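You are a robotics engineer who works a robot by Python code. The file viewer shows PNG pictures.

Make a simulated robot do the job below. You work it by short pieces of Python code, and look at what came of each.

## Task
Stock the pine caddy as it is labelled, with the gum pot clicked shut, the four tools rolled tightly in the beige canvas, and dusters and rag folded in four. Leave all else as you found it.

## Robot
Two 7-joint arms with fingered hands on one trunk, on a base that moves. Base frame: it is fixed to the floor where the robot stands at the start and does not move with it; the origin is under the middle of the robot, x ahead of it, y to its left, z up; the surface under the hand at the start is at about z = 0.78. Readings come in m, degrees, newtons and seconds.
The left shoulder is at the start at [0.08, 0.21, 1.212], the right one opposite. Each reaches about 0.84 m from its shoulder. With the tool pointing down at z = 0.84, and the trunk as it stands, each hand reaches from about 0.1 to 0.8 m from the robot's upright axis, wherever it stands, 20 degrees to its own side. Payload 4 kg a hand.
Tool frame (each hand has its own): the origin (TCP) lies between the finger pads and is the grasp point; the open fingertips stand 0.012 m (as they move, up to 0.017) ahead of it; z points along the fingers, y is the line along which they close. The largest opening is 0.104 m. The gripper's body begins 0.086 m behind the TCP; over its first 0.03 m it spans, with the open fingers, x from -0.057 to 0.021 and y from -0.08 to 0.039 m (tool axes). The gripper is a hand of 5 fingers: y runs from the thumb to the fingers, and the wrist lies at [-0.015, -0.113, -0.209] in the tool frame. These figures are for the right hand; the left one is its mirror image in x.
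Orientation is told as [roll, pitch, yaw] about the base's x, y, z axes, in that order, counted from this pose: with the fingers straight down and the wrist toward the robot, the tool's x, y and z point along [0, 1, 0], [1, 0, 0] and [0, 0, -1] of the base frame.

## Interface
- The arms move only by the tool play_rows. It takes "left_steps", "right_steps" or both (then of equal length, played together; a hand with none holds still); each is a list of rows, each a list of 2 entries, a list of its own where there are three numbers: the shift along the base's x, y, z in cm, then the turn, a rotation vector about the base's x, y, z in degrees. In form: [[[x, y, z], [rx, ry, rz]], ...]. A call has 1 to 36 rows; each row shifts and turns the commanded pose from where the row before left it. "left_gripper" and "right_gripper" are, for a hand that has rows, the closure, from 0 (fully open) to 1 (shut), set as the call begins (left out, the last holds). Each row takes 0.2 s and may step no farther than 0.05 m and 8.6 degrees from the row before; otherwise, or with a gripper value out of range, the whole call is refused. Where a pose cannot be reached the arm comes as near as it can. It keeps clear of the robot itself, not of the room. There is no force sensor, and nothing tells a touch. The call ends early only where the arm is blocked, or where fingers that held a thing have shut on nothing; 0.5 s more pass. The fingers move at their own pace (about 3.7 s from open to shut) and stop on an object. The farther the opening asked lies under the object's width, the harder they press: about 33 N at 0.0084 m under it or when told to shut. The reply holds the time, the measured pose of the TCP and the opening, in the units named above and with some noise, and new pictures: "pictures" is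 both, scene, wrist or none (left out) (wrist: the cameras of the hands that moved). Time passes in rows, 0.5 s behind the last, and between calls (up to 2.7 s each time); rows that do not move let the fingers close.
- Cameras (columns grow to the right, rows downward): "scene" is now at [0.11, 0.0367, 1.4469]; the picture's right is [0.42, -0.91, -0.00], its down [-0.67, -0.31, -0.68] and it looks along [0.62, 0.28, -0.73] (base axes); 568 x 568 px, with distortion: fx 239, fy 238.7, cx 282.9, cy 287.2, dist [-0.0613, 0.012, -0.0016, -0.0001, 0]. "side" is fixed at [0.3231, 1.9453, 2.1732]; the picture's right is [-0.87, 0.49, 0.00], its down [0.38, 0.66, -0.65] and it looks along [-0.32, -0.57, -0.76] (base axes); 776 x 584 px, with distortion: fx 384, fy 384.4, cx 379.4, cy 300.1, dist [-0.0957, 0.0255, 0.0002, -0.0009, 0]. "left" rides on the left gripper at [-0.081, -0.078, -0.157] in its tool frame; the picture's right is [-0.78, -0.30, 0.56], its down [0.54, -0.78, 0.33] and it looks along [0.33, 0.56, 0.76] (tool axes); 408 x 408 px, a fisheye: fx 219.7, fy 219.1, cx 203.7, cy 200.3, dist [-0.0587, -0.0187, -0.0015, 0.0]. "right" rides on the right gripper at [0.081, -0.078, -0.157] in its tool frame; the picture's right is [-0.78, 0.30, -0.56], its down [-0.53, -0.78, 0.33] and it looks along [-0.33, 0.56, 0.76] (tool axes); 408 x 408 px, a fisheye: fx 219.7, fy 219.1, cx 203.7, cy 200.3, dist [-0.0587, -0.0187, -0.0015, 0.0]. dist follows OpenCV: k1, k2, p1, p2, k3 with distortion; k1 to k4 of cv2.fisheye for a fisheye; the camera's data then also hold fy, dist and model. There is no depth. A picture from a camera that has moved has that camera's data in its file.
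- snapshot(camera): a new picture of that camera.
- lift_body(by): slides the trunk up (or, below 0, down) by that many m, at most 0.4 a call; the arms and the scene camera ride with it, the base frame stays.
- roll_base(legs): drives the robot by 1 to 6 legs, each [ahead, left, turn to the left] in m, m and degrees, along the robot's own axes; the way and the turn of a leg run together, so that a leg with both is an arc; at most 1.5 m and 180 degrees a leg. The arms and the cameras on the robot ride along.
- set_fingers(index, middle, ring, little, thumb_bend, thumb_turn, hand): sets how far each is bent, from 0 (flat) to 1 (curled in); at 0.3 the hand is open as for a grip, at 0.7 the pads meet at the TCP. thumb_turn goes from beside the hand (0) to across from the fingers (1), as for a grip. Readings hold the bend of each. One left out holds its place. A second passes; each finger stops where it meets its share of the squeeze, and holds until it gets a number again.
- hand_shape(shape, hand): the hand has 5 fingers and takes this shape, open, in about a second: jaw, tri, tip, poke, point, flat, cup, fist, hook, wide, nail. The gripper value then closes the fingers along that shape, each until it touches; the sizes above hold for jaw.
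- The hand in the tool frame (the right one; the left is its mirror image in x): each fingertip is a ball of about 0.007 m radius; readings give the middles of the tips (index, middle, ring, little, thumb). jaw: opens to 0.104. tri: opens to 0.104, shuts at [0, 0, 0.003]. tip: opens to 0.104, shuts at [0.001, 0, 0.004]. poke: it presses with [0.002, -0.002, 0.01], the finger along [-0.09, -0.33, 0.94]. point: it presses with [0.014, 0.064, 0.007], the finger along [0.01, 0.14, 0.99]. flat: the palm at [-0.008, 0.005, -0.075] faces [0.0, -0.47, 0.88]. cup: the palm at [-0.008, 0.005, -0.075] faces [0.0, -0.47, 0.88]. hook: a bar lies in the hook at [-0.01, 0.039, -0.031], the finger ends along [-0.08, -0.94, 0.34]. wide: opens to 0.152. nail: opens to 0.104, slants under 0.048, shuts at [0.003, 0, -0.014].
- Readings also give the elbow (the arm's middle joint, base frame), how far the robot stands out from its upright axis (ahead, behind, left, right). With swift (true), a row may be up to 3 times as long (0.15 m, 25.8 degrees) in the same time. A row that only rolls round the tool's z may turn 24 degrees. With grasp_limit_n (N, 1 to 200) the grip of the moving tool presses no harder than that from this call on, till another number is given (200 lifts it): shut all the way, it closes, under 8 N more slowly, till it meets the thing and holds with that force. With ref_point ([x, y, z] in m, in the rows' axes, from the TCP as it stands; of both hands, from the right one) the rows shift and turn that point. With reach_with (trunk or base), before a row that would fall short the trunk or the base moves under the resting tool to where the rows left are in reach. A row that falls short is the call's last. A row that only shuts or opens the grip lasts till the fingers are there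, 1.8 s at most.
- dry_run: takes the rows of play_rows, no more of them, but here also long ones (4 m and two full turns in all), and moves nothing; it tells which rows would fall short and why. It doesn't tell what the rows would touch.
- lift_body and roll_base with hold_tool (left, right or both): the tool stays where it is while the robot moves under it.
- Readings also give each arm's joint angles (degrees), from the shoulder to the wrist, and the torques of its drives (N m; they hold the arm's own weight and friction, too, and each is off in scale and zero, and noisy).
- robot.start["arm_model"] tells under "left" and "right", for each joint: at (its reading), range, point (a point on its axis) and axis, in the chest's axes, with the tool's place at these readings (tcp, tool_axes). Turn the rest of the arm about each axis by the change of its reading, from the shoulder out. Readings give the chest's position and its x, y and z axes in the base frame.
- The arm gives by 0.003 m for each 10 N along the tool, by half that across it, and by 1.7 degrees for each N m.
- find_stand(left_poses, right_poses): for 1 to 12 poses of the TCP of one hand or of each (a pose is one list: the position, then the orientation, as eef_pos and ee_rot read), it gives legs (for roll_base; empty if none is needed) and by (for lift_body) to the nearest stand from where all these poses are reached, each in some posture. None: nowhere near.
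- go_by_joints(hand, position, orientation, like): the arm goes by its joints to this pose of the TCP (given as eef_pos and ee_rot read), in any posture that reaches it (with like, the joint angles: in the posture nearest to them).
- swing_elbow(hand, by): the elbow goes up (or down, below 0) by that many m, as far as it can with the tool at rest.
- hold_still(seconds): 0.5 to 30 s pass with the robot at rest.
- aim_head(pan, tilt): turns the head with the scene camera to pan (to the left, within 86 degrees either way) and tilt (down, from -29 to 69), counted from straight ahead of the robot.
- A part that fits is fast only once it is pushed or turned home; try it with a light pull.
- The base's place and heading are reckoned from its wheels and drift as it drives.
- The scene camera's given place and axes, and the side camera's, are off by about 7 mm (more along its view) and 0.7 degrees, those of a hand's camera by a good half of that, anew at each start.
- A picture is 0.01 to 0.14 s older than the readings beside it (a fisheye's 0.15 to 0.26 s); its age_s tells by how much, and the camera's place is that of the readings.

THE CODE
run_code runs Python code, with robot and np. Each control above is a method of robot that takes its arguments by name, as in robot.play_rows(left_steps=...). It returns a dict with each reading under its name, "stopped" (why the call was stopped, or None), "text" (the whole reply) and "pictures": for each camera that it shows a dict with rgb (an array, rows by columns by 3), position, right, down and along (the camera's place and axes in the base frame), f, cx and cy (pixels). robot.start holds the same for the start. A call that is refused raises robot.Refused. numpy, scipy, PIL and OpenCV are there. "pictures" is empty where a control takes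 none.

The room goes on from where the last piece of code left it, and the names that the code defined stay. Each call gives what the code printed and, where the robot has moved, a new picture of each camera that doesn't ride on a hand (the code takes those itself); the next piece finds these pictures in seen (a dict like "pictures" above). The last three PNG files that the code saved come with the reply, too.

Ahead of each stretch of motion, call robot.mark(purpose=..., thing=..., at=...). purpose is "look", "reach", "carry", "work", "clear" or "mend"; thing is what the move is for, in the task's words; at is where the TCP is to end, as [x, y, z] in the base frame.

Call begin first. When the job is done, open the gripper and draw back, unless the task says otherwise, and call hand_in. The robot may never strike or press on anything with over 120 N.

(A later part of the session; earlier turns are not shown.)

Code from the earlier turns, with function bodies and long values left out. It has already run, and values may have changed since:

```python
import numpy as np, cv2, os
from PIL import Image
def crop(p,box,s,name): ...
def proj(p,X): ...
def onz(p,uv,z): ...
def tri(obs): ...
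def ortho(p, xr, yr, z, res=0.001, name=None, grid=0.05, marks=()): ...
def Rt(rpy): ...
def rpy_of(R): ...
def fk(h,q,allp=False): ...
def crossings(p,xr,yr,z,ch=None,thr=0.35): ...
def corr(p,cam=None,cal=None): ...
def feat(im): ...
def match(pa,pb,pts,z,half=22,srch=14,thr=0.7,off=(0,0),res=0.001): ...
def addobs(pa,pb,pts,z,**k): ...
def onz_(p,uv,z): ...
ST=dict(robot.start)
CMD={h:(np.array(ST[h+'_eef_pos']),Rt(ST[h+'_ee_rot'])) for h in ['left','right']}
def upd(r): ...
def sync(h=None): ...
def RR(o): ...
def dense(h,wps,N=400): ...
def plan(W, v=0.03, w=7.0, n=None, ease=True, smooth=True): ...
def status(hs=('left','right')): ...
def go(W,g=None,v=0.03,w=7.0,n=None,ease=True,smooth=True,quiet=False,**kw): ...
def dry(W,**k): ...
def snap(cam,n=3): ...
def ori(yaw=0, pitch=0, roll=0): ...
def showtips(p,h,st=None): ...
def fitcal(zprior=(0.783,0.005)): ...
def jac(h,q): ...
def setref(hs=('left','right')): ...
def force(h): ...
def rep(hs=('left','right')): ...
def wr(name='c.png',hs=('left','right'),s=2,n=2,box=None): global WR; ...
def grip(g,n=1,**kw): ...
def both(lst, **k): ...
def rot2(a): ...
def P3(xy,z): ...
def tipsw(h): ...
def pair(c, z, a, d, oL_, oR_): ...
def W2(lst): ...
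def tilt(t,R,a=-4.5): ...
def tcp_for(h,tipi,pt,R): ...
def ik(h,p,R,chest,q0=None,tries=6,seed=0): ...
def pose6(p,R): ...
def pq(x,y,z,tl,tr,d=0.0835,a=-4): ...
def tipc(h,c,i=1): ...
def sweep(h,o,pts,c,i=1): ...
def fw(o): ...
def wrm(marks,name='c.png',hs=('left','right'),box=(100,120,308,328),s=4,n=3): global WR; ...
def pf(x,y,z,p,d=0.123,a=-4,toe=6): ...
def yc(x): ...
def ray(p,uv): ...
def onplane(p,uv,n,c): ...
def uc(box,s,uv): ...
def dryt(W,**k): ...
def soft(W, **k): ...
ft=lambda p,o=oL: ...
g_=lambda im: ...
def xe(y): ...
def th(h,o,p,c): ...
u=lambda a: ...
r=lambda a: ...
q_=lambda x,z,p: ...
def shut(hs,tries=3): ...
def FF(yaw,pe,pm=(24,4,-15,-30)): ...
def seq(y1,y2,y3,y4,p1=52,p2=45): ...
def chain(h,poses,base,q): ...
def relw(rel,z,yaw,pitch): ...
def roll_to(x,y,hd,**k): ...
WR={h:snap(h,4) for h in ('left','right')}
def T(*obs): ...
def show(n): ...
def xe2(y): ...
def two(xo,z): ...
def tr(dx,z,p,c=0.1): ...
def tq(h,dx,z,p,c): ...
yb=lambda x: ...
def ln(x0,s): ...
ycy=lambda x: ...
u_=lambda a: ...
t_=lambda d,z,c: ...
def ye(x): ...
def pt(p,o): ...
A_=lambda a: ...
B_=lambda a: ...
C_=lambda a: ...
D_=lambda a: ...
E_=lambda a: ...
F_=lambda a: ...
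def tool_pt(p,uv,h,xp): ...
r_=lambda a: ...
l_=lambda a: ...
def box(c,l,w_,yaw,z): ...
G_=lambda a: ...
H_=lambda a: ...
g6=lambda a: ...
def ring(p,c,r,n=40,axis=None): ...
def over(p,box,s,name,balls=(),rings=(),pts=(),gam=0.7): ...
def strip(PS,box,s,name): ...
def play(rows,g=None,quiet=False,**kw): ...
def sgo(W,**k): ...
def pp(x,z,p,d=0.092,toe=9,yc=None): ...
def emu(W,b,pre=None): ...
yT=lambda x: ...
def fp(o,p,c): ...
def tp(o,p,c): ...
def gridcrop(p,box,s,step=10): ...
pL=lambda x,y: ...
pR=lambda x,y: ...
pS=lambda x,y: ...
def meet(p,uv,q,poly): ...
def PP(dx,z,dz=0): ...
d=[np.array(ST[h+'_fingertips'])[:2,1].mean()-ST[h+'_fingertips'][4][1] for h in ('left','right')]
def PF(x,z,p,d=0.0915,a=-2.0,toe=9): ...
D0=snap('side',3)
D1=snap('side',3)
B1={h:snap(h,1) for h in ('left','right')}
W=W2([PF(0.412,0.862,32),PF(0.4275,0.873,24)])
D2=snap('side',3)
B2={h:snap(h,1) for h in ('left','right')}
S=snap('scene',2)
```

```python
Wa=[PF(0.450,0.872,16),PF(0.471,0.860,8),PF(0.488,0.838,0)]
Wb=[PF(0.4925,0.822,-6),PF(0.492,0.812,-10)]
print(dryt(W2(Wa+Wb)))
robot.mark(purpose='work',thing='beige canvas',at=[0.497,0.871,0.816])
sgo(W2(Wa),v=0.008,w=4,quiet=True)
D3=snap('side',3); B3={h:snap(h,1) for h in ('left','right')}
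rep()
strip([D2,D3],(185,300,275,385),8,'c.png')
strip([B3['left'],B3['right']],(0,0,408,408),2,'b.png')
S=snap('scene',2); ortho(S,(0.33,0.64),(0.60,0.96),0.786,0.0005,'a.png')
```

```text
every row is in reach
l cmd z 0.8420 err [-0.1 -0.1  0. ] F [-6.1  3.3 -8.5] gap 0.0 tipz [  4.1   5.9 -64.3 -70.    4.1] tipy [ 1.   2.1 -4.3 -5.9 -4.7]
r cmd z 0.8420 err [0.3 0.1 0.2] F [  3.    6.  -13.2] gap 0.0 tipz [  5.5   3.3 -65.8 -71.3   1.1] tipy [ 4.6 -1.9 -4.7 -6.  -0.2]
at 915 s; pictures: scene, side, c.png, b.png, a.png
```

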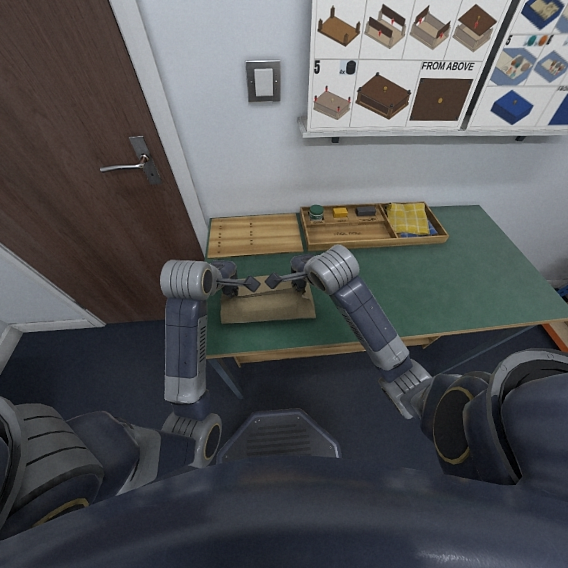

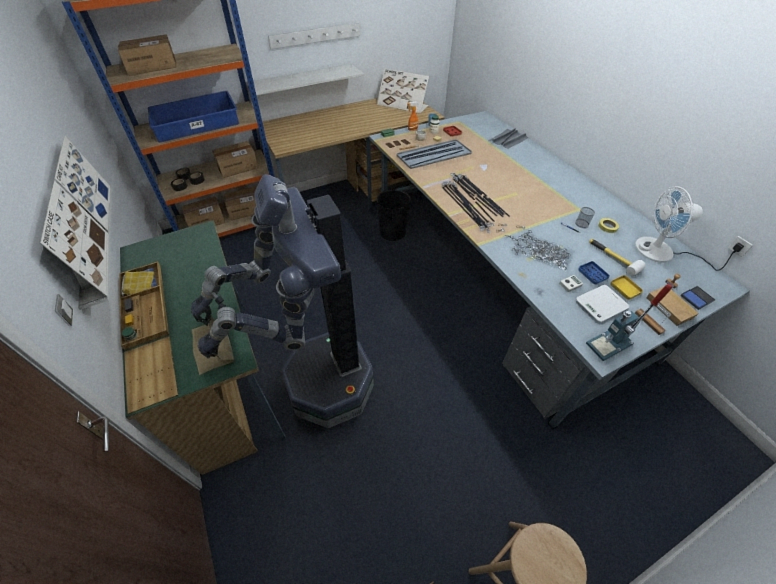

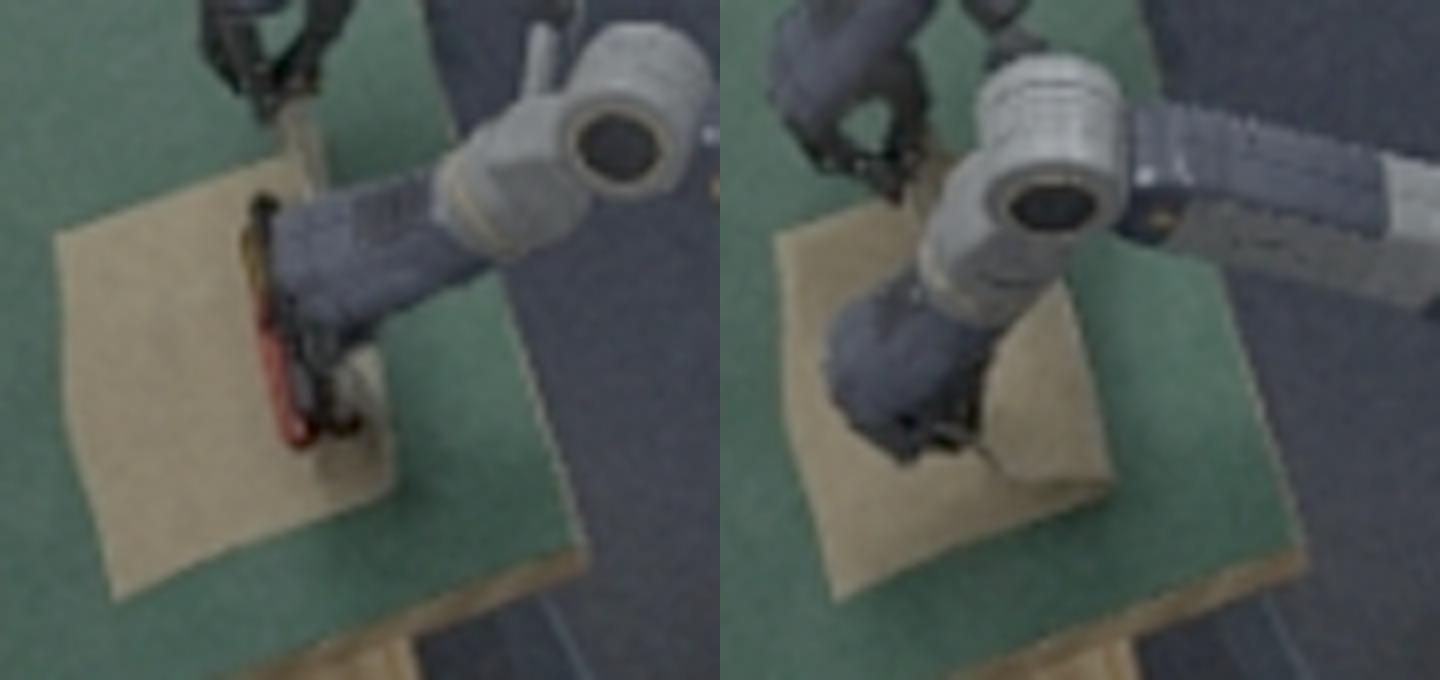

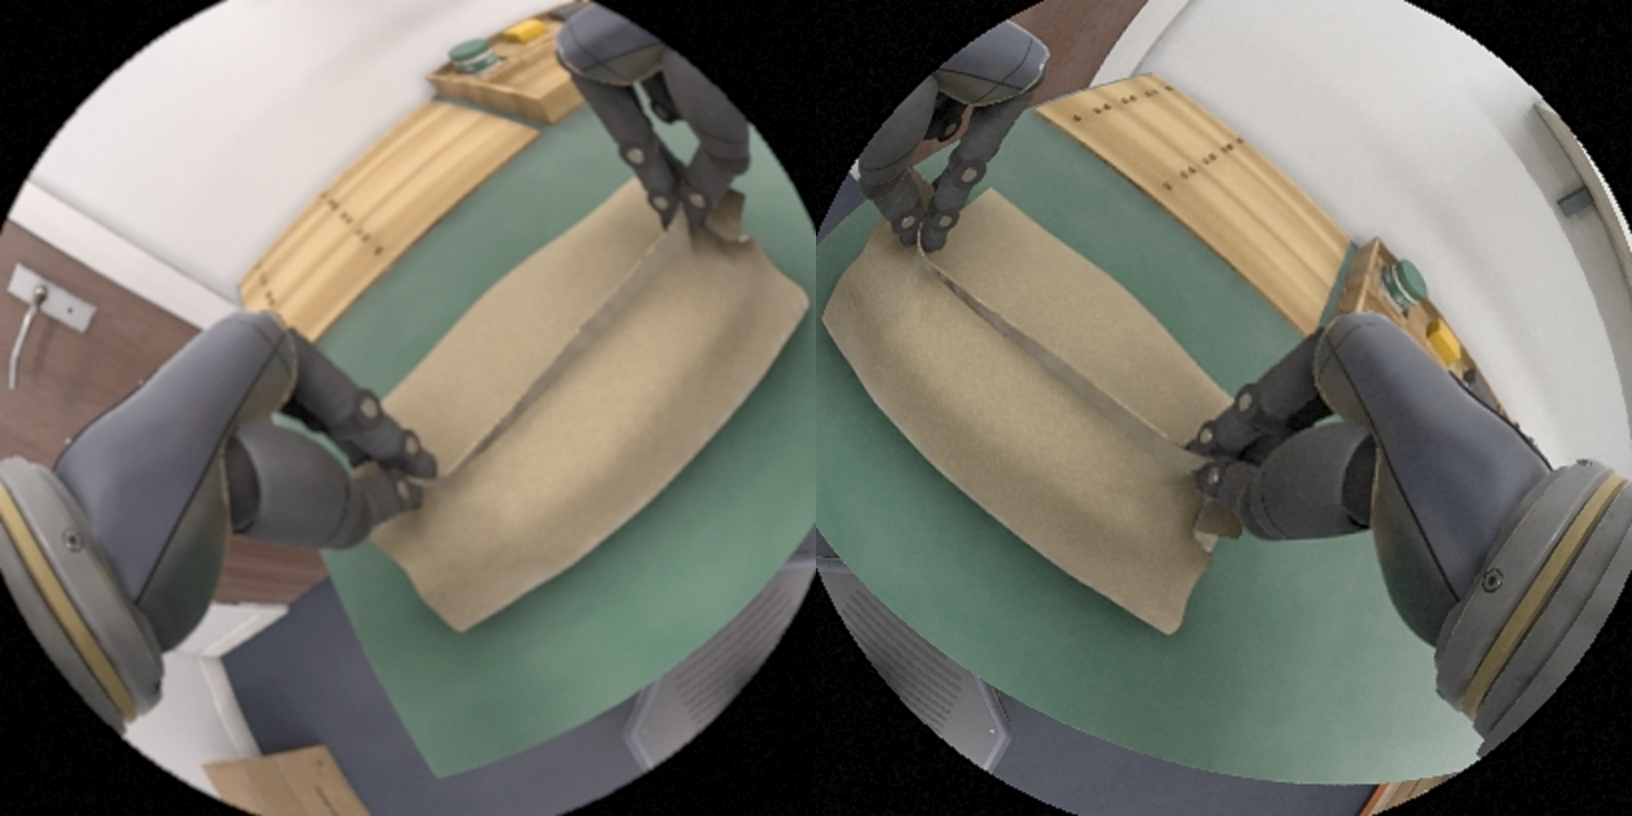

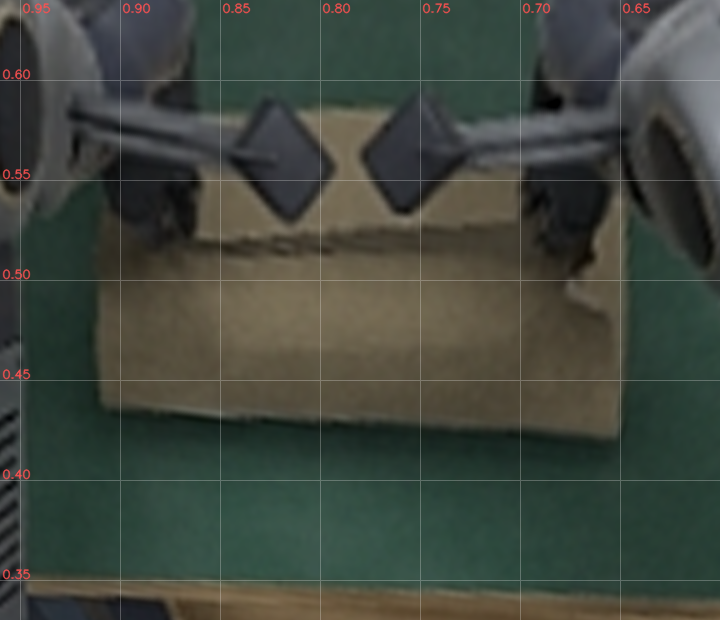

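```python
hl=lambda x,y:(x/2-0.5,y/2-0.5); hr=lambda x,y:((x-816)/2-0.5,y/2-0.5)
so=lambda x,y:proj(S,(x,y,0.786))
print('crease L',tri([(B3['left'],hl(462,631)),(B3['right'],hr(824,318)),(S,so(0.4365,0.909))]))
print('crease R',tri([(B3['left'],hl(808,303)),(B3['right'],hr(1172,633)),(S,so(0.421,0.651))]))
# stereo between the two hand cameras, surface profile
def profile(PL,PR,xs,ys,zs):
    out=np.zeros((len(xs),))
    A=cv2.cvtColor(np.asarray(PL['rgb']),cv2.COLOR_RGB2GRAY).astype(np.float32); B=cv2.cvtColor(np.asarray(PR['rgb']),cv2.COLOR_RGB2GRAY).astype(np.float32)
    return A,B
BL=snap('left',3); BR=snap('right',3)
def enh(p,box,s):
    im=np.asarray(p['rgb'])[box[1]:box[3],box[0]:box[2]].astype(float); im=cv2.resize(im,None,fx=s,fy=s,interpolation=cv2.INTER_CUBIC)
    return np.clip((im-50)*1.8,0,255).astype(np.uint8)
Image.fromarray(np.hstack([enh(BL,(170,80,408,330),3.5),enh(BR,(0,80,238,330),3.5)])).save('b.png')
over(D3,(195,320,255,385),12,'c.png')
```

```text
crease L (array([0.4333, 0.9078, 0.7936]), [array([-0.1,  0.6]), array([0.2, 0.6]), array([-0.1, -0.2])])
crease R (array([0.4209, 0.6506, 0.7879]), [array([0.5, 0.7]), array([-0.5, -0.5]), array([ 0.2, -0.3])])
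at 915 s; pictures: b.png, c.png
```

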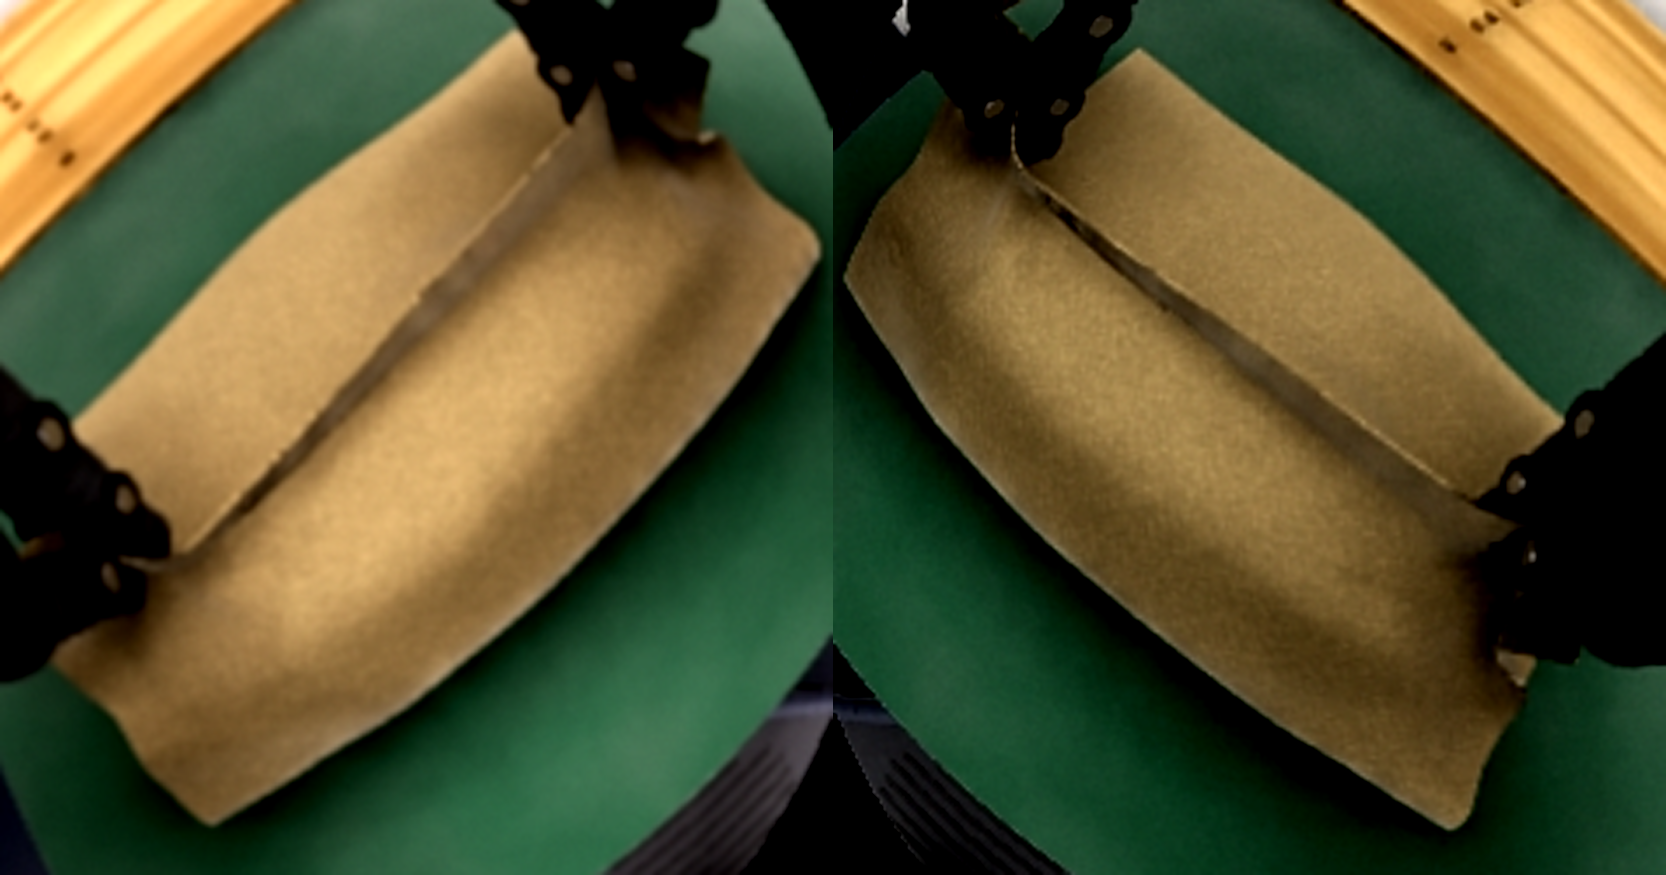

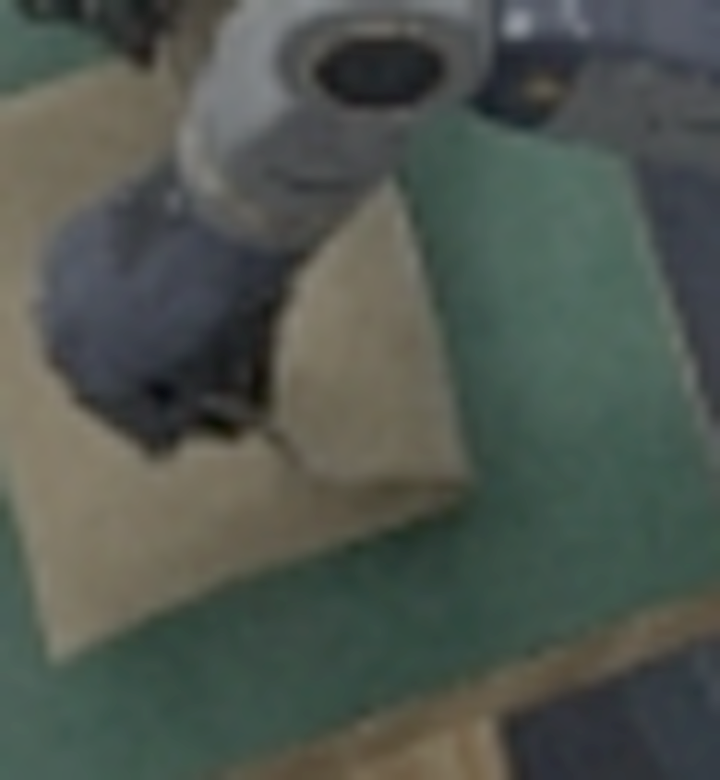

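```python
def PG(x,z,p,ro,d=0.0915,a=-2.0,toe=9,yc_=None,off=(0,-0.003,0.004)):
    yc_=0.786-(x-0.3375)*0.042 if yc_ is None else yc_
    l,r_0=pair((x,yc_),z,a,d,ori(-3.2-toe,p,-ro),ori(-3.2+toe,p,ro))
    off=np.array(off)
    return ((l[0]-l[1]@off,l[1]),(r_0[0]-r_0[1]@off,r_0[1]))
def camgap(pr_):
    (pl,Rl),(p2,R2)=pr_
    return np.round(np.linalg.norm(pl+Rl@np.array([-0.081,-0.078,-0.157])-p2-R2@np.array([0.081,-0.078,-0.157])),4)
Wb=[PG(0.493,0.825,-12,5),PG(0.4945,0.812,-26,9)]
Wc=[PG(0.505,0.812,-26,9),PG(0.525,0.822,-18,8)]
print(camgap(PF(0.488,0.838,0)),[camgap(q) for q in Wb+Wc])
print(dryt(W2(Wb+Wc)))
```

```text
0.0466 [np.float64(0.0635), np.float64(0.0723), np.float64(0.0723), np.float64(0.0747)]
every row is in reach
at 915 s; pictures: scene, side
```

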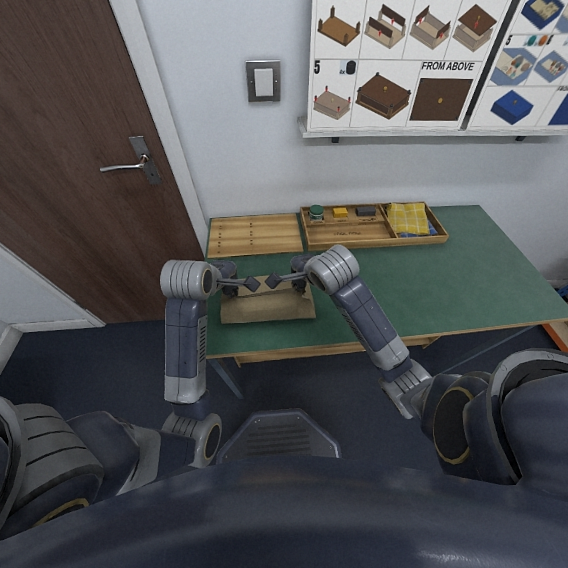

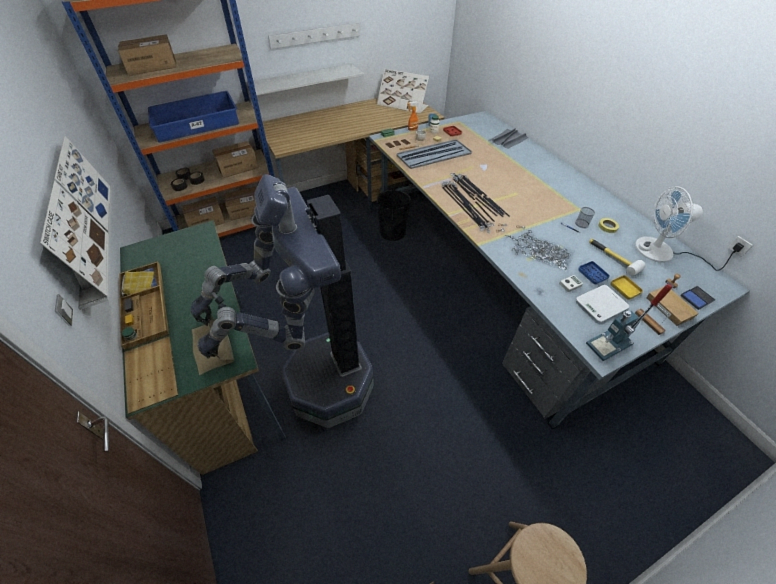

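```python
robot.mark(purpose='work',thing='beige canvas',at=[0.499,0.871,0.814])
sgo(W2(Wb),v=0.008,w=5,quiet=True)
D4=snap('side',2); B4={h:snap(h,2) for h in ('left','right')}
rep()
strip([D3,D4],(185,300,275,385),8,'c.png')
strip([B4['left'],B4['right']],(0,0,408,408),2,'b.png')
S=snap('scene',2); ortho(S,(0.33,0.64),(0.60,0.96),0.786,0.0005,'a.png')
```

```text
l cmd z 0.8142 err [-0.3  0.8  0.1] F [ -6.4   2.4 -20.6] gap 0.0 tipz [  4.1   5.9 -64.3 -70.    3. ] tipy [ 1.   2.1 -4.3 -5.9 -3.1]
r cmd z 0.8142 err [ 0.2 -0.3  0.1] F [  2.7   8.1 -30.7] gap 0.0 tipz [  5.2   3.3 -65.8 -71.3   1.2] tipy [ 5.1 -1.9 -4.7 -6.   1.4]
at 918 s; pictures: scene, side, c.png, b.png, a.png
```

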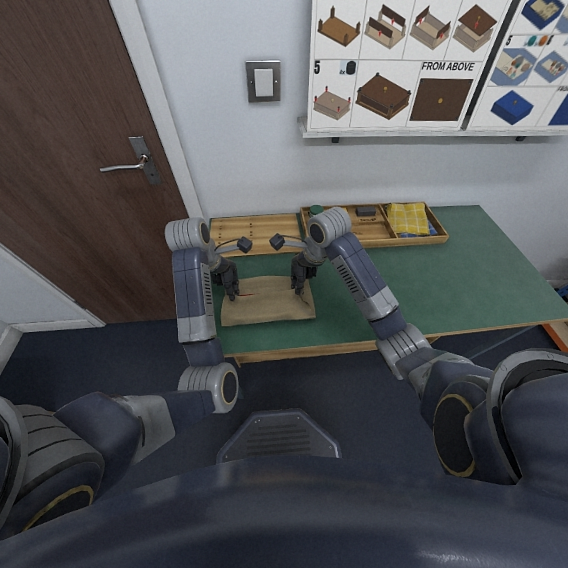

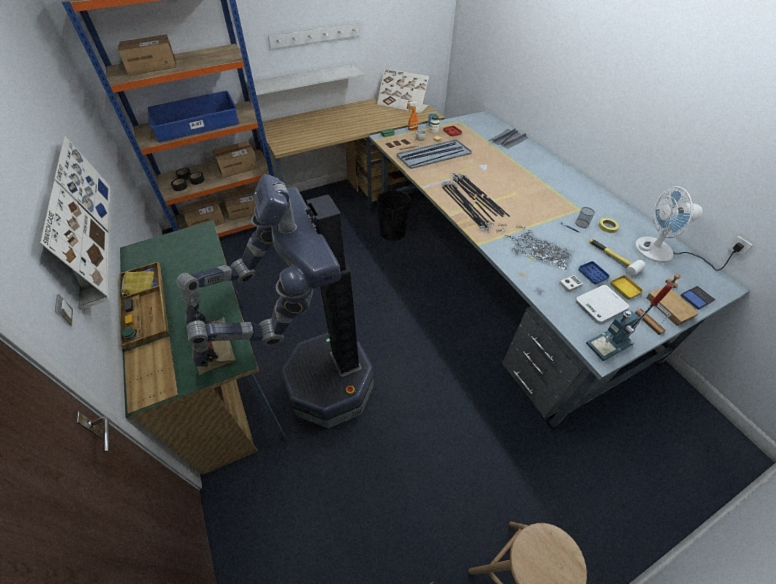

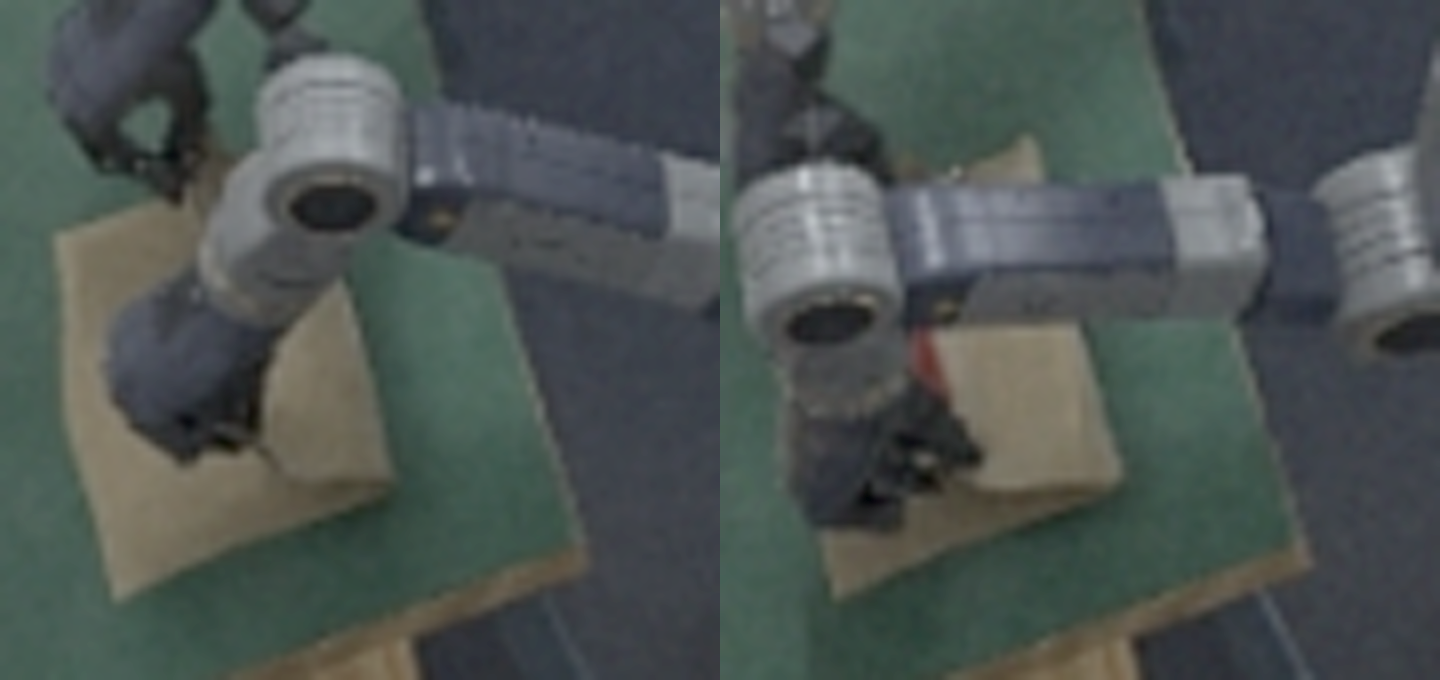

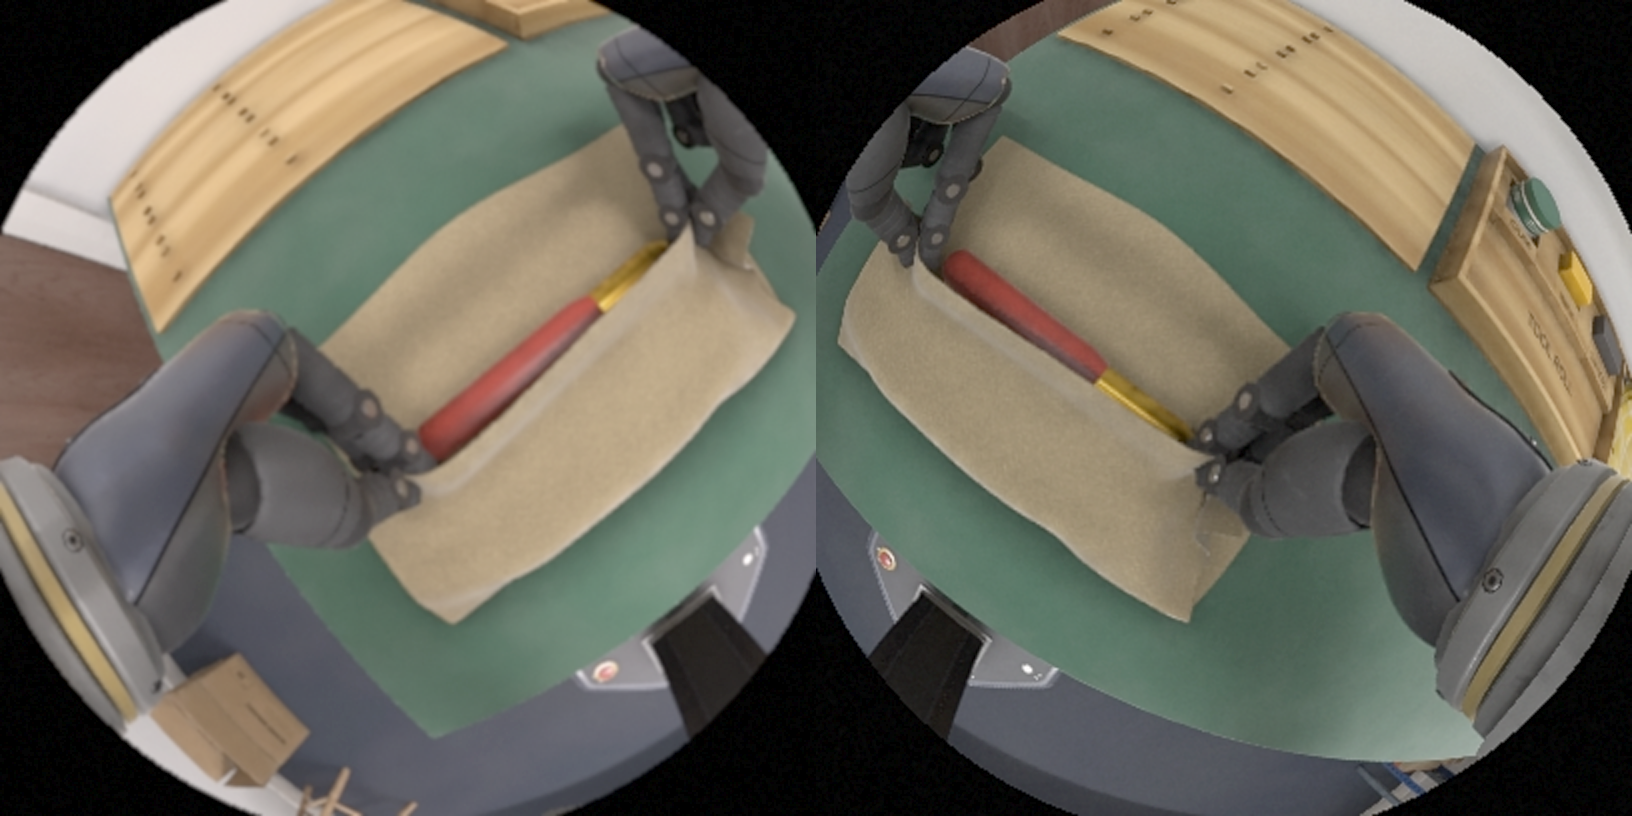

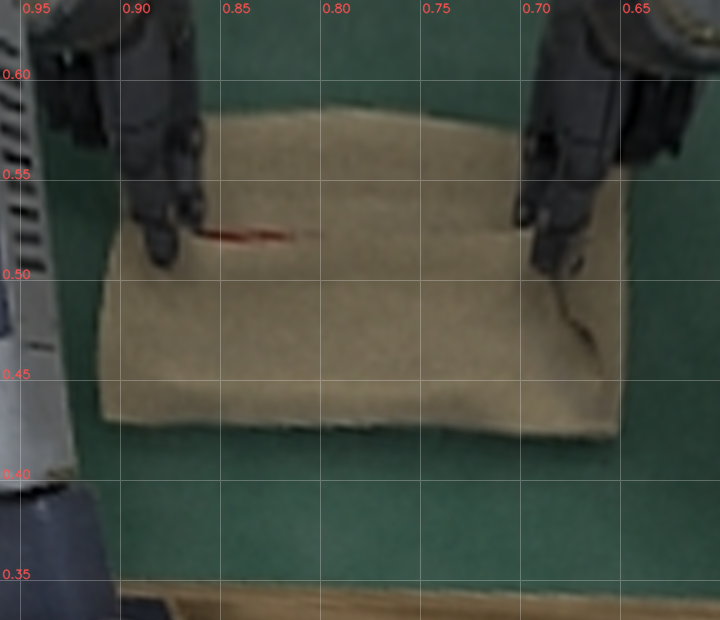

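```python
print('red ends',tri([(B4['left'],hl(432,447)),(B4['right'],hr(955,266))]),tri([(B4['left'],hl(597,304)),(B4['right'],hr(1101,375))]))
Wr=[PG(0.485,0.832,-12,5),PG(0.460,0.856,4,1),PF(0.420,0.864,24),PF(0.378,0.842,46),PF(0.348,0.812,62),PF(0.3335,0.785,68)]
print([camgap(q) for q in Wr]); print(dryt(W2(Wr)))
robot.mark(purpose='mend',thing='beige canvas',at=[0.334,0.878,0.789])
sgo(W2(Wr),v=0.016,w=6,quiet=True)
rep()
S=snap('scene',3); ortho(S,(0.28,0.64),(0.60,0.96),0.792,0.0005,'a.png')
wr('b.png',n=1)
```

```text
red ends (array([0.506 , 0.8571, 0.7937]), [array([0.5, 0.5]), array([ 0.3, -0.6])]) (array([0.505 , 0.7563, 0.8008]), [array([0.5, 0.5]), array([ 0.4, -0.6])])
[np.float64(0.0635), np.float64(0.0556), np.float64(0.065), np.float64(0.0756), np.float64(0.0785), np.float64(0.0785)]
every row is in reach
l cmd z 0.7893 err [-0.1  0.7  0.3] F [-2.3 -0.2  1.2] gap 0.0 tipz [  3.2   6.2 -64.3 -70.    2.4] tipy [-0.1  3.4 -4.3 -5.9 -3.4]
r cmd z 0.7893 err [-0.2  0.6  0.8] F [-0.6  1.  -0.3] gap 0.0 tipz [  5.3   1.4 -65.8 -71.3   1.6] tipy [ 5.2 -6.  -4.7 -6.  -0.5]
at 923 s; pictures: scene, side, a.png, b.png
```

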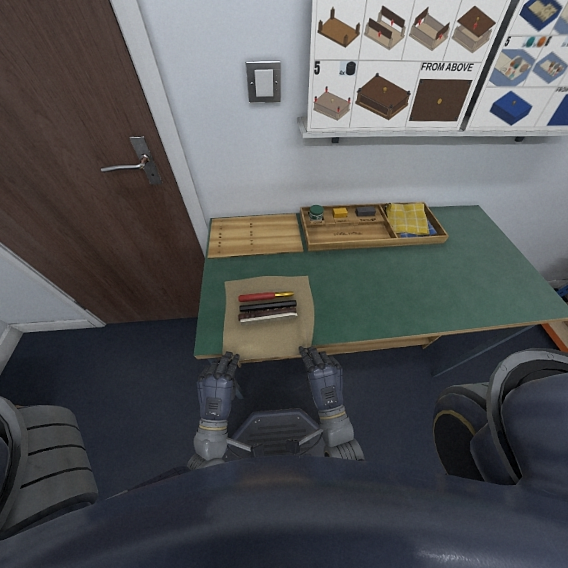

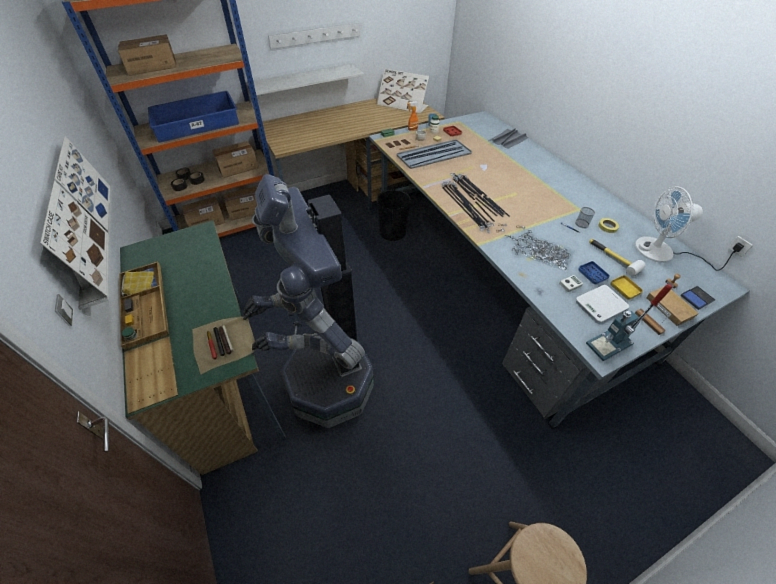

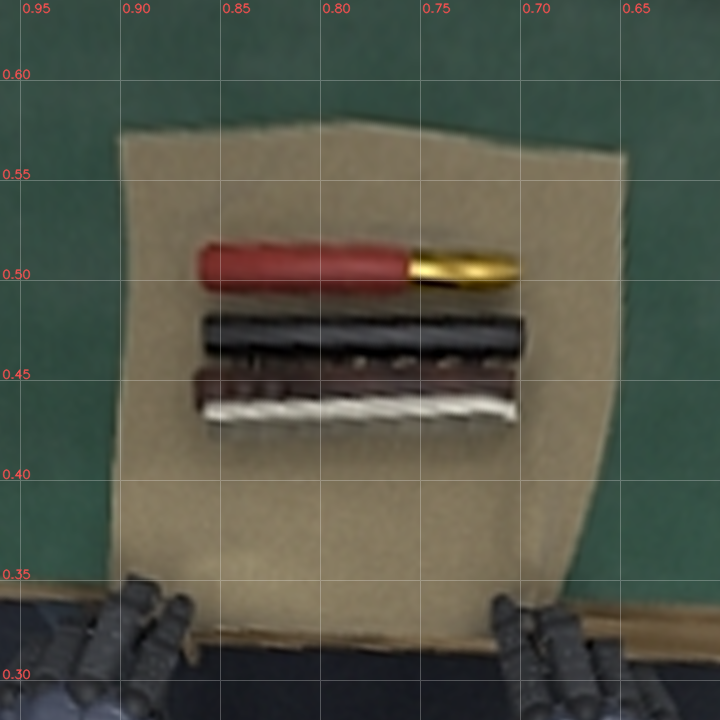

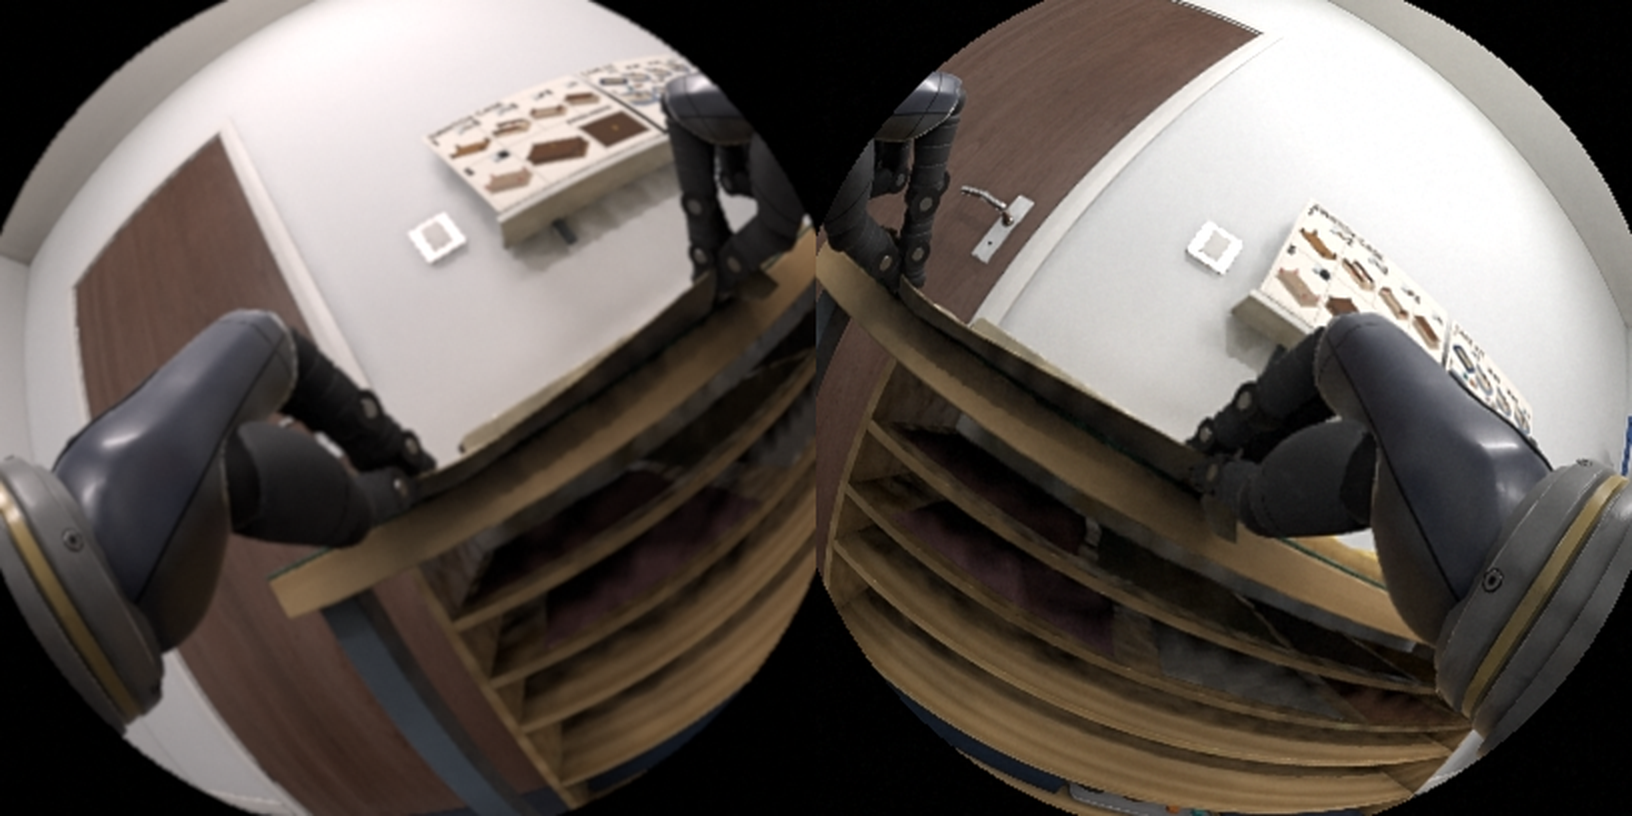

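```python
robot.mark(purpose='clear',thing='beige canvas',at=[0.29,0.88,0.785])
try: go(W2([PF(0.331,0.781,68)]),g={'left':0.62,'right':0.62},n=7,ease=False,quiet=True)
except RuntimeError: pass
rep()
wr('b.png',n=1)
oG=ori(-1,1)
Lb,Rb=PF(0.285,0.778,68)
W={'left':[Lb,((0.285,0.875,0.825),ori(-11,58)),((0.38,0.835,0.875),ori(-6,28)),((0.49,0.792,0.855),ori(-2,5)),((0.5105,0.787,0.822),oG)],
   'right':[Rb,((0.277,0.690,0.785),ori(5.8,62)),((0.285,0.68,0.80),ori(5.8,50)),((0.295,0.672,0.812),ori(5.8,38)),((0.30,0.668,0.818),ori(5.8,32))]}
print(dryt(W))
```

```text
l cmd z 0.7853 err [-0.6  0.3 -0.3] F [-0.4 -0.3 -0.5] gap 0.0396 tipz [  4.5   3.9 -54.7 -61.6   3.1] tipy [ 27.4  27.   -7.6  -8.1 -28.1]
r cmd z 0.7853 err [-0.9  0.7  0.3] F [-0.9  0.3 -0.7] gap 0.0407 tipz [  4.3   4.3 -56.  -61.8   3.2] tipy [ 26.8  27.   -6.8  -7.6 -26.7]
every row is in reach
at 925 s; pictures: scene, side, b.png
```

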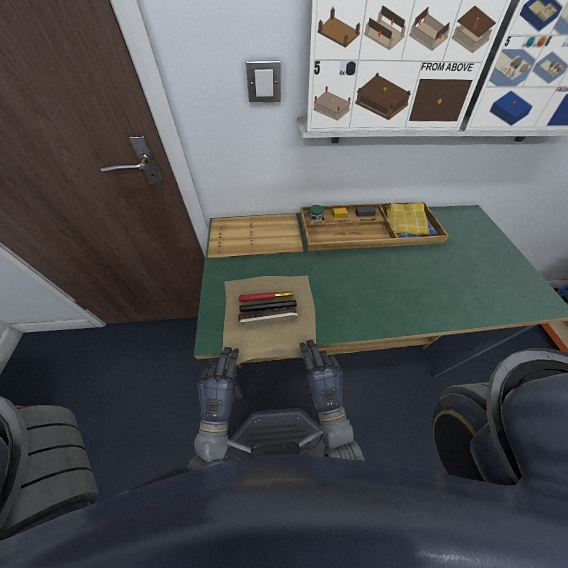

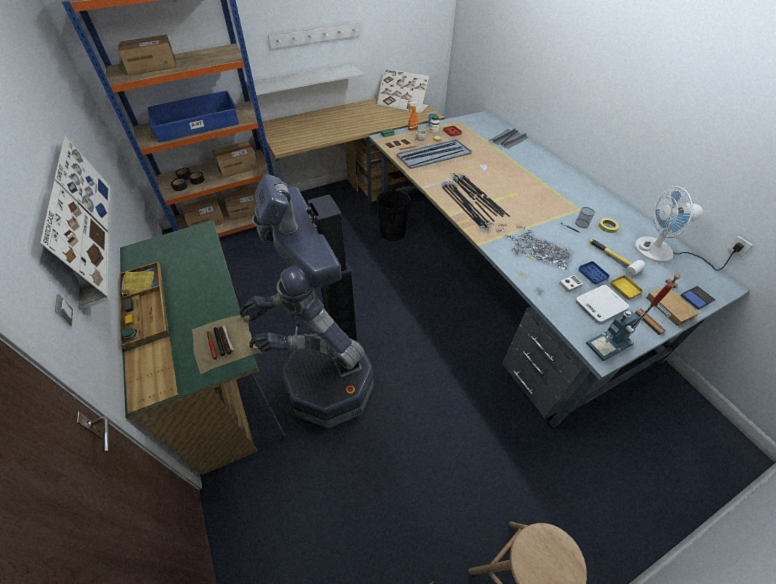

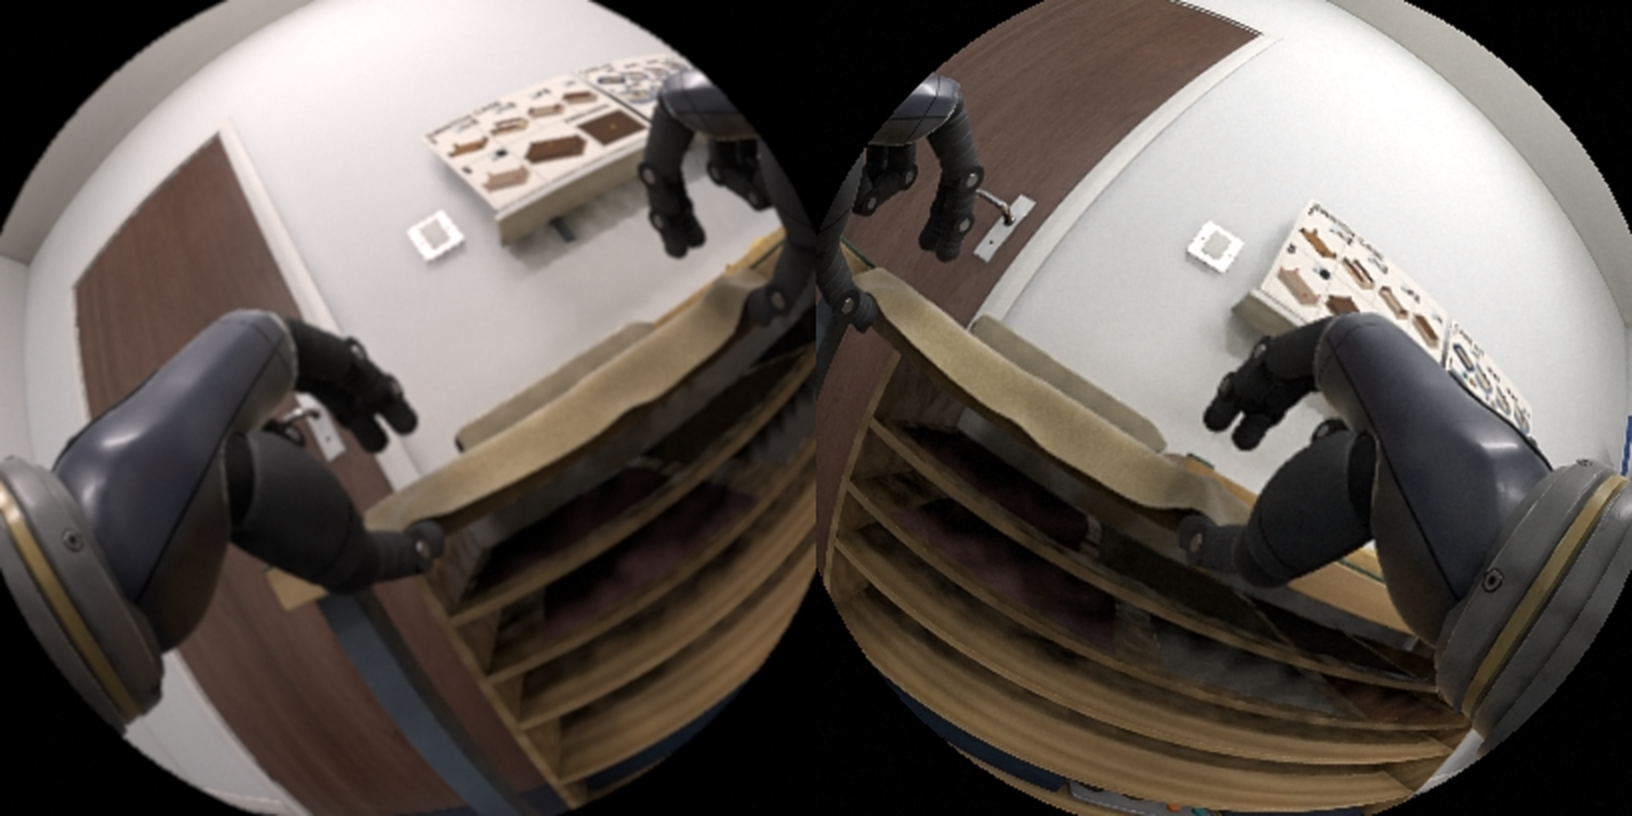

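```python
S0=snap('scene',4); ortho(S0,(0.40,0.60),(0.63,0.93),0.7935,0.00025,'a.png',grid=0.02)
robot.mark(purpose='mend',thing='red tool',at=[0.5105,0.787,0.822])
sgo(W,g={'left':0.70,'right':0.62},v=0.03,w=7,quiet=True)
rep()
wr('b.png',n=2)
over(WR['right'],(60,60,240,230),5,'c.png')
```

```text
l cmd z 0.8220 err [-0.6  0.1  0.5] F [ -3.4   3.6 -12.4] gap 0.0288 tipz [  5.1   4.2 -54.7 -62.4   3. ] tipy [ 21.   22.3  -7.6  -7.7 -24.2]
r cmd z 0.8180 err [ 0.2 -0.2  0.3] F [ 4.5 -0.2 -3.5] gap 0.0407 tipz [  4.3   4.3 -56.  -61.8   3.2] tipy [ 26.8  27.   -6.8  -7.6 -26.7]
at 929 s; pictures: scene, side, a.png, b.png, c.png
```

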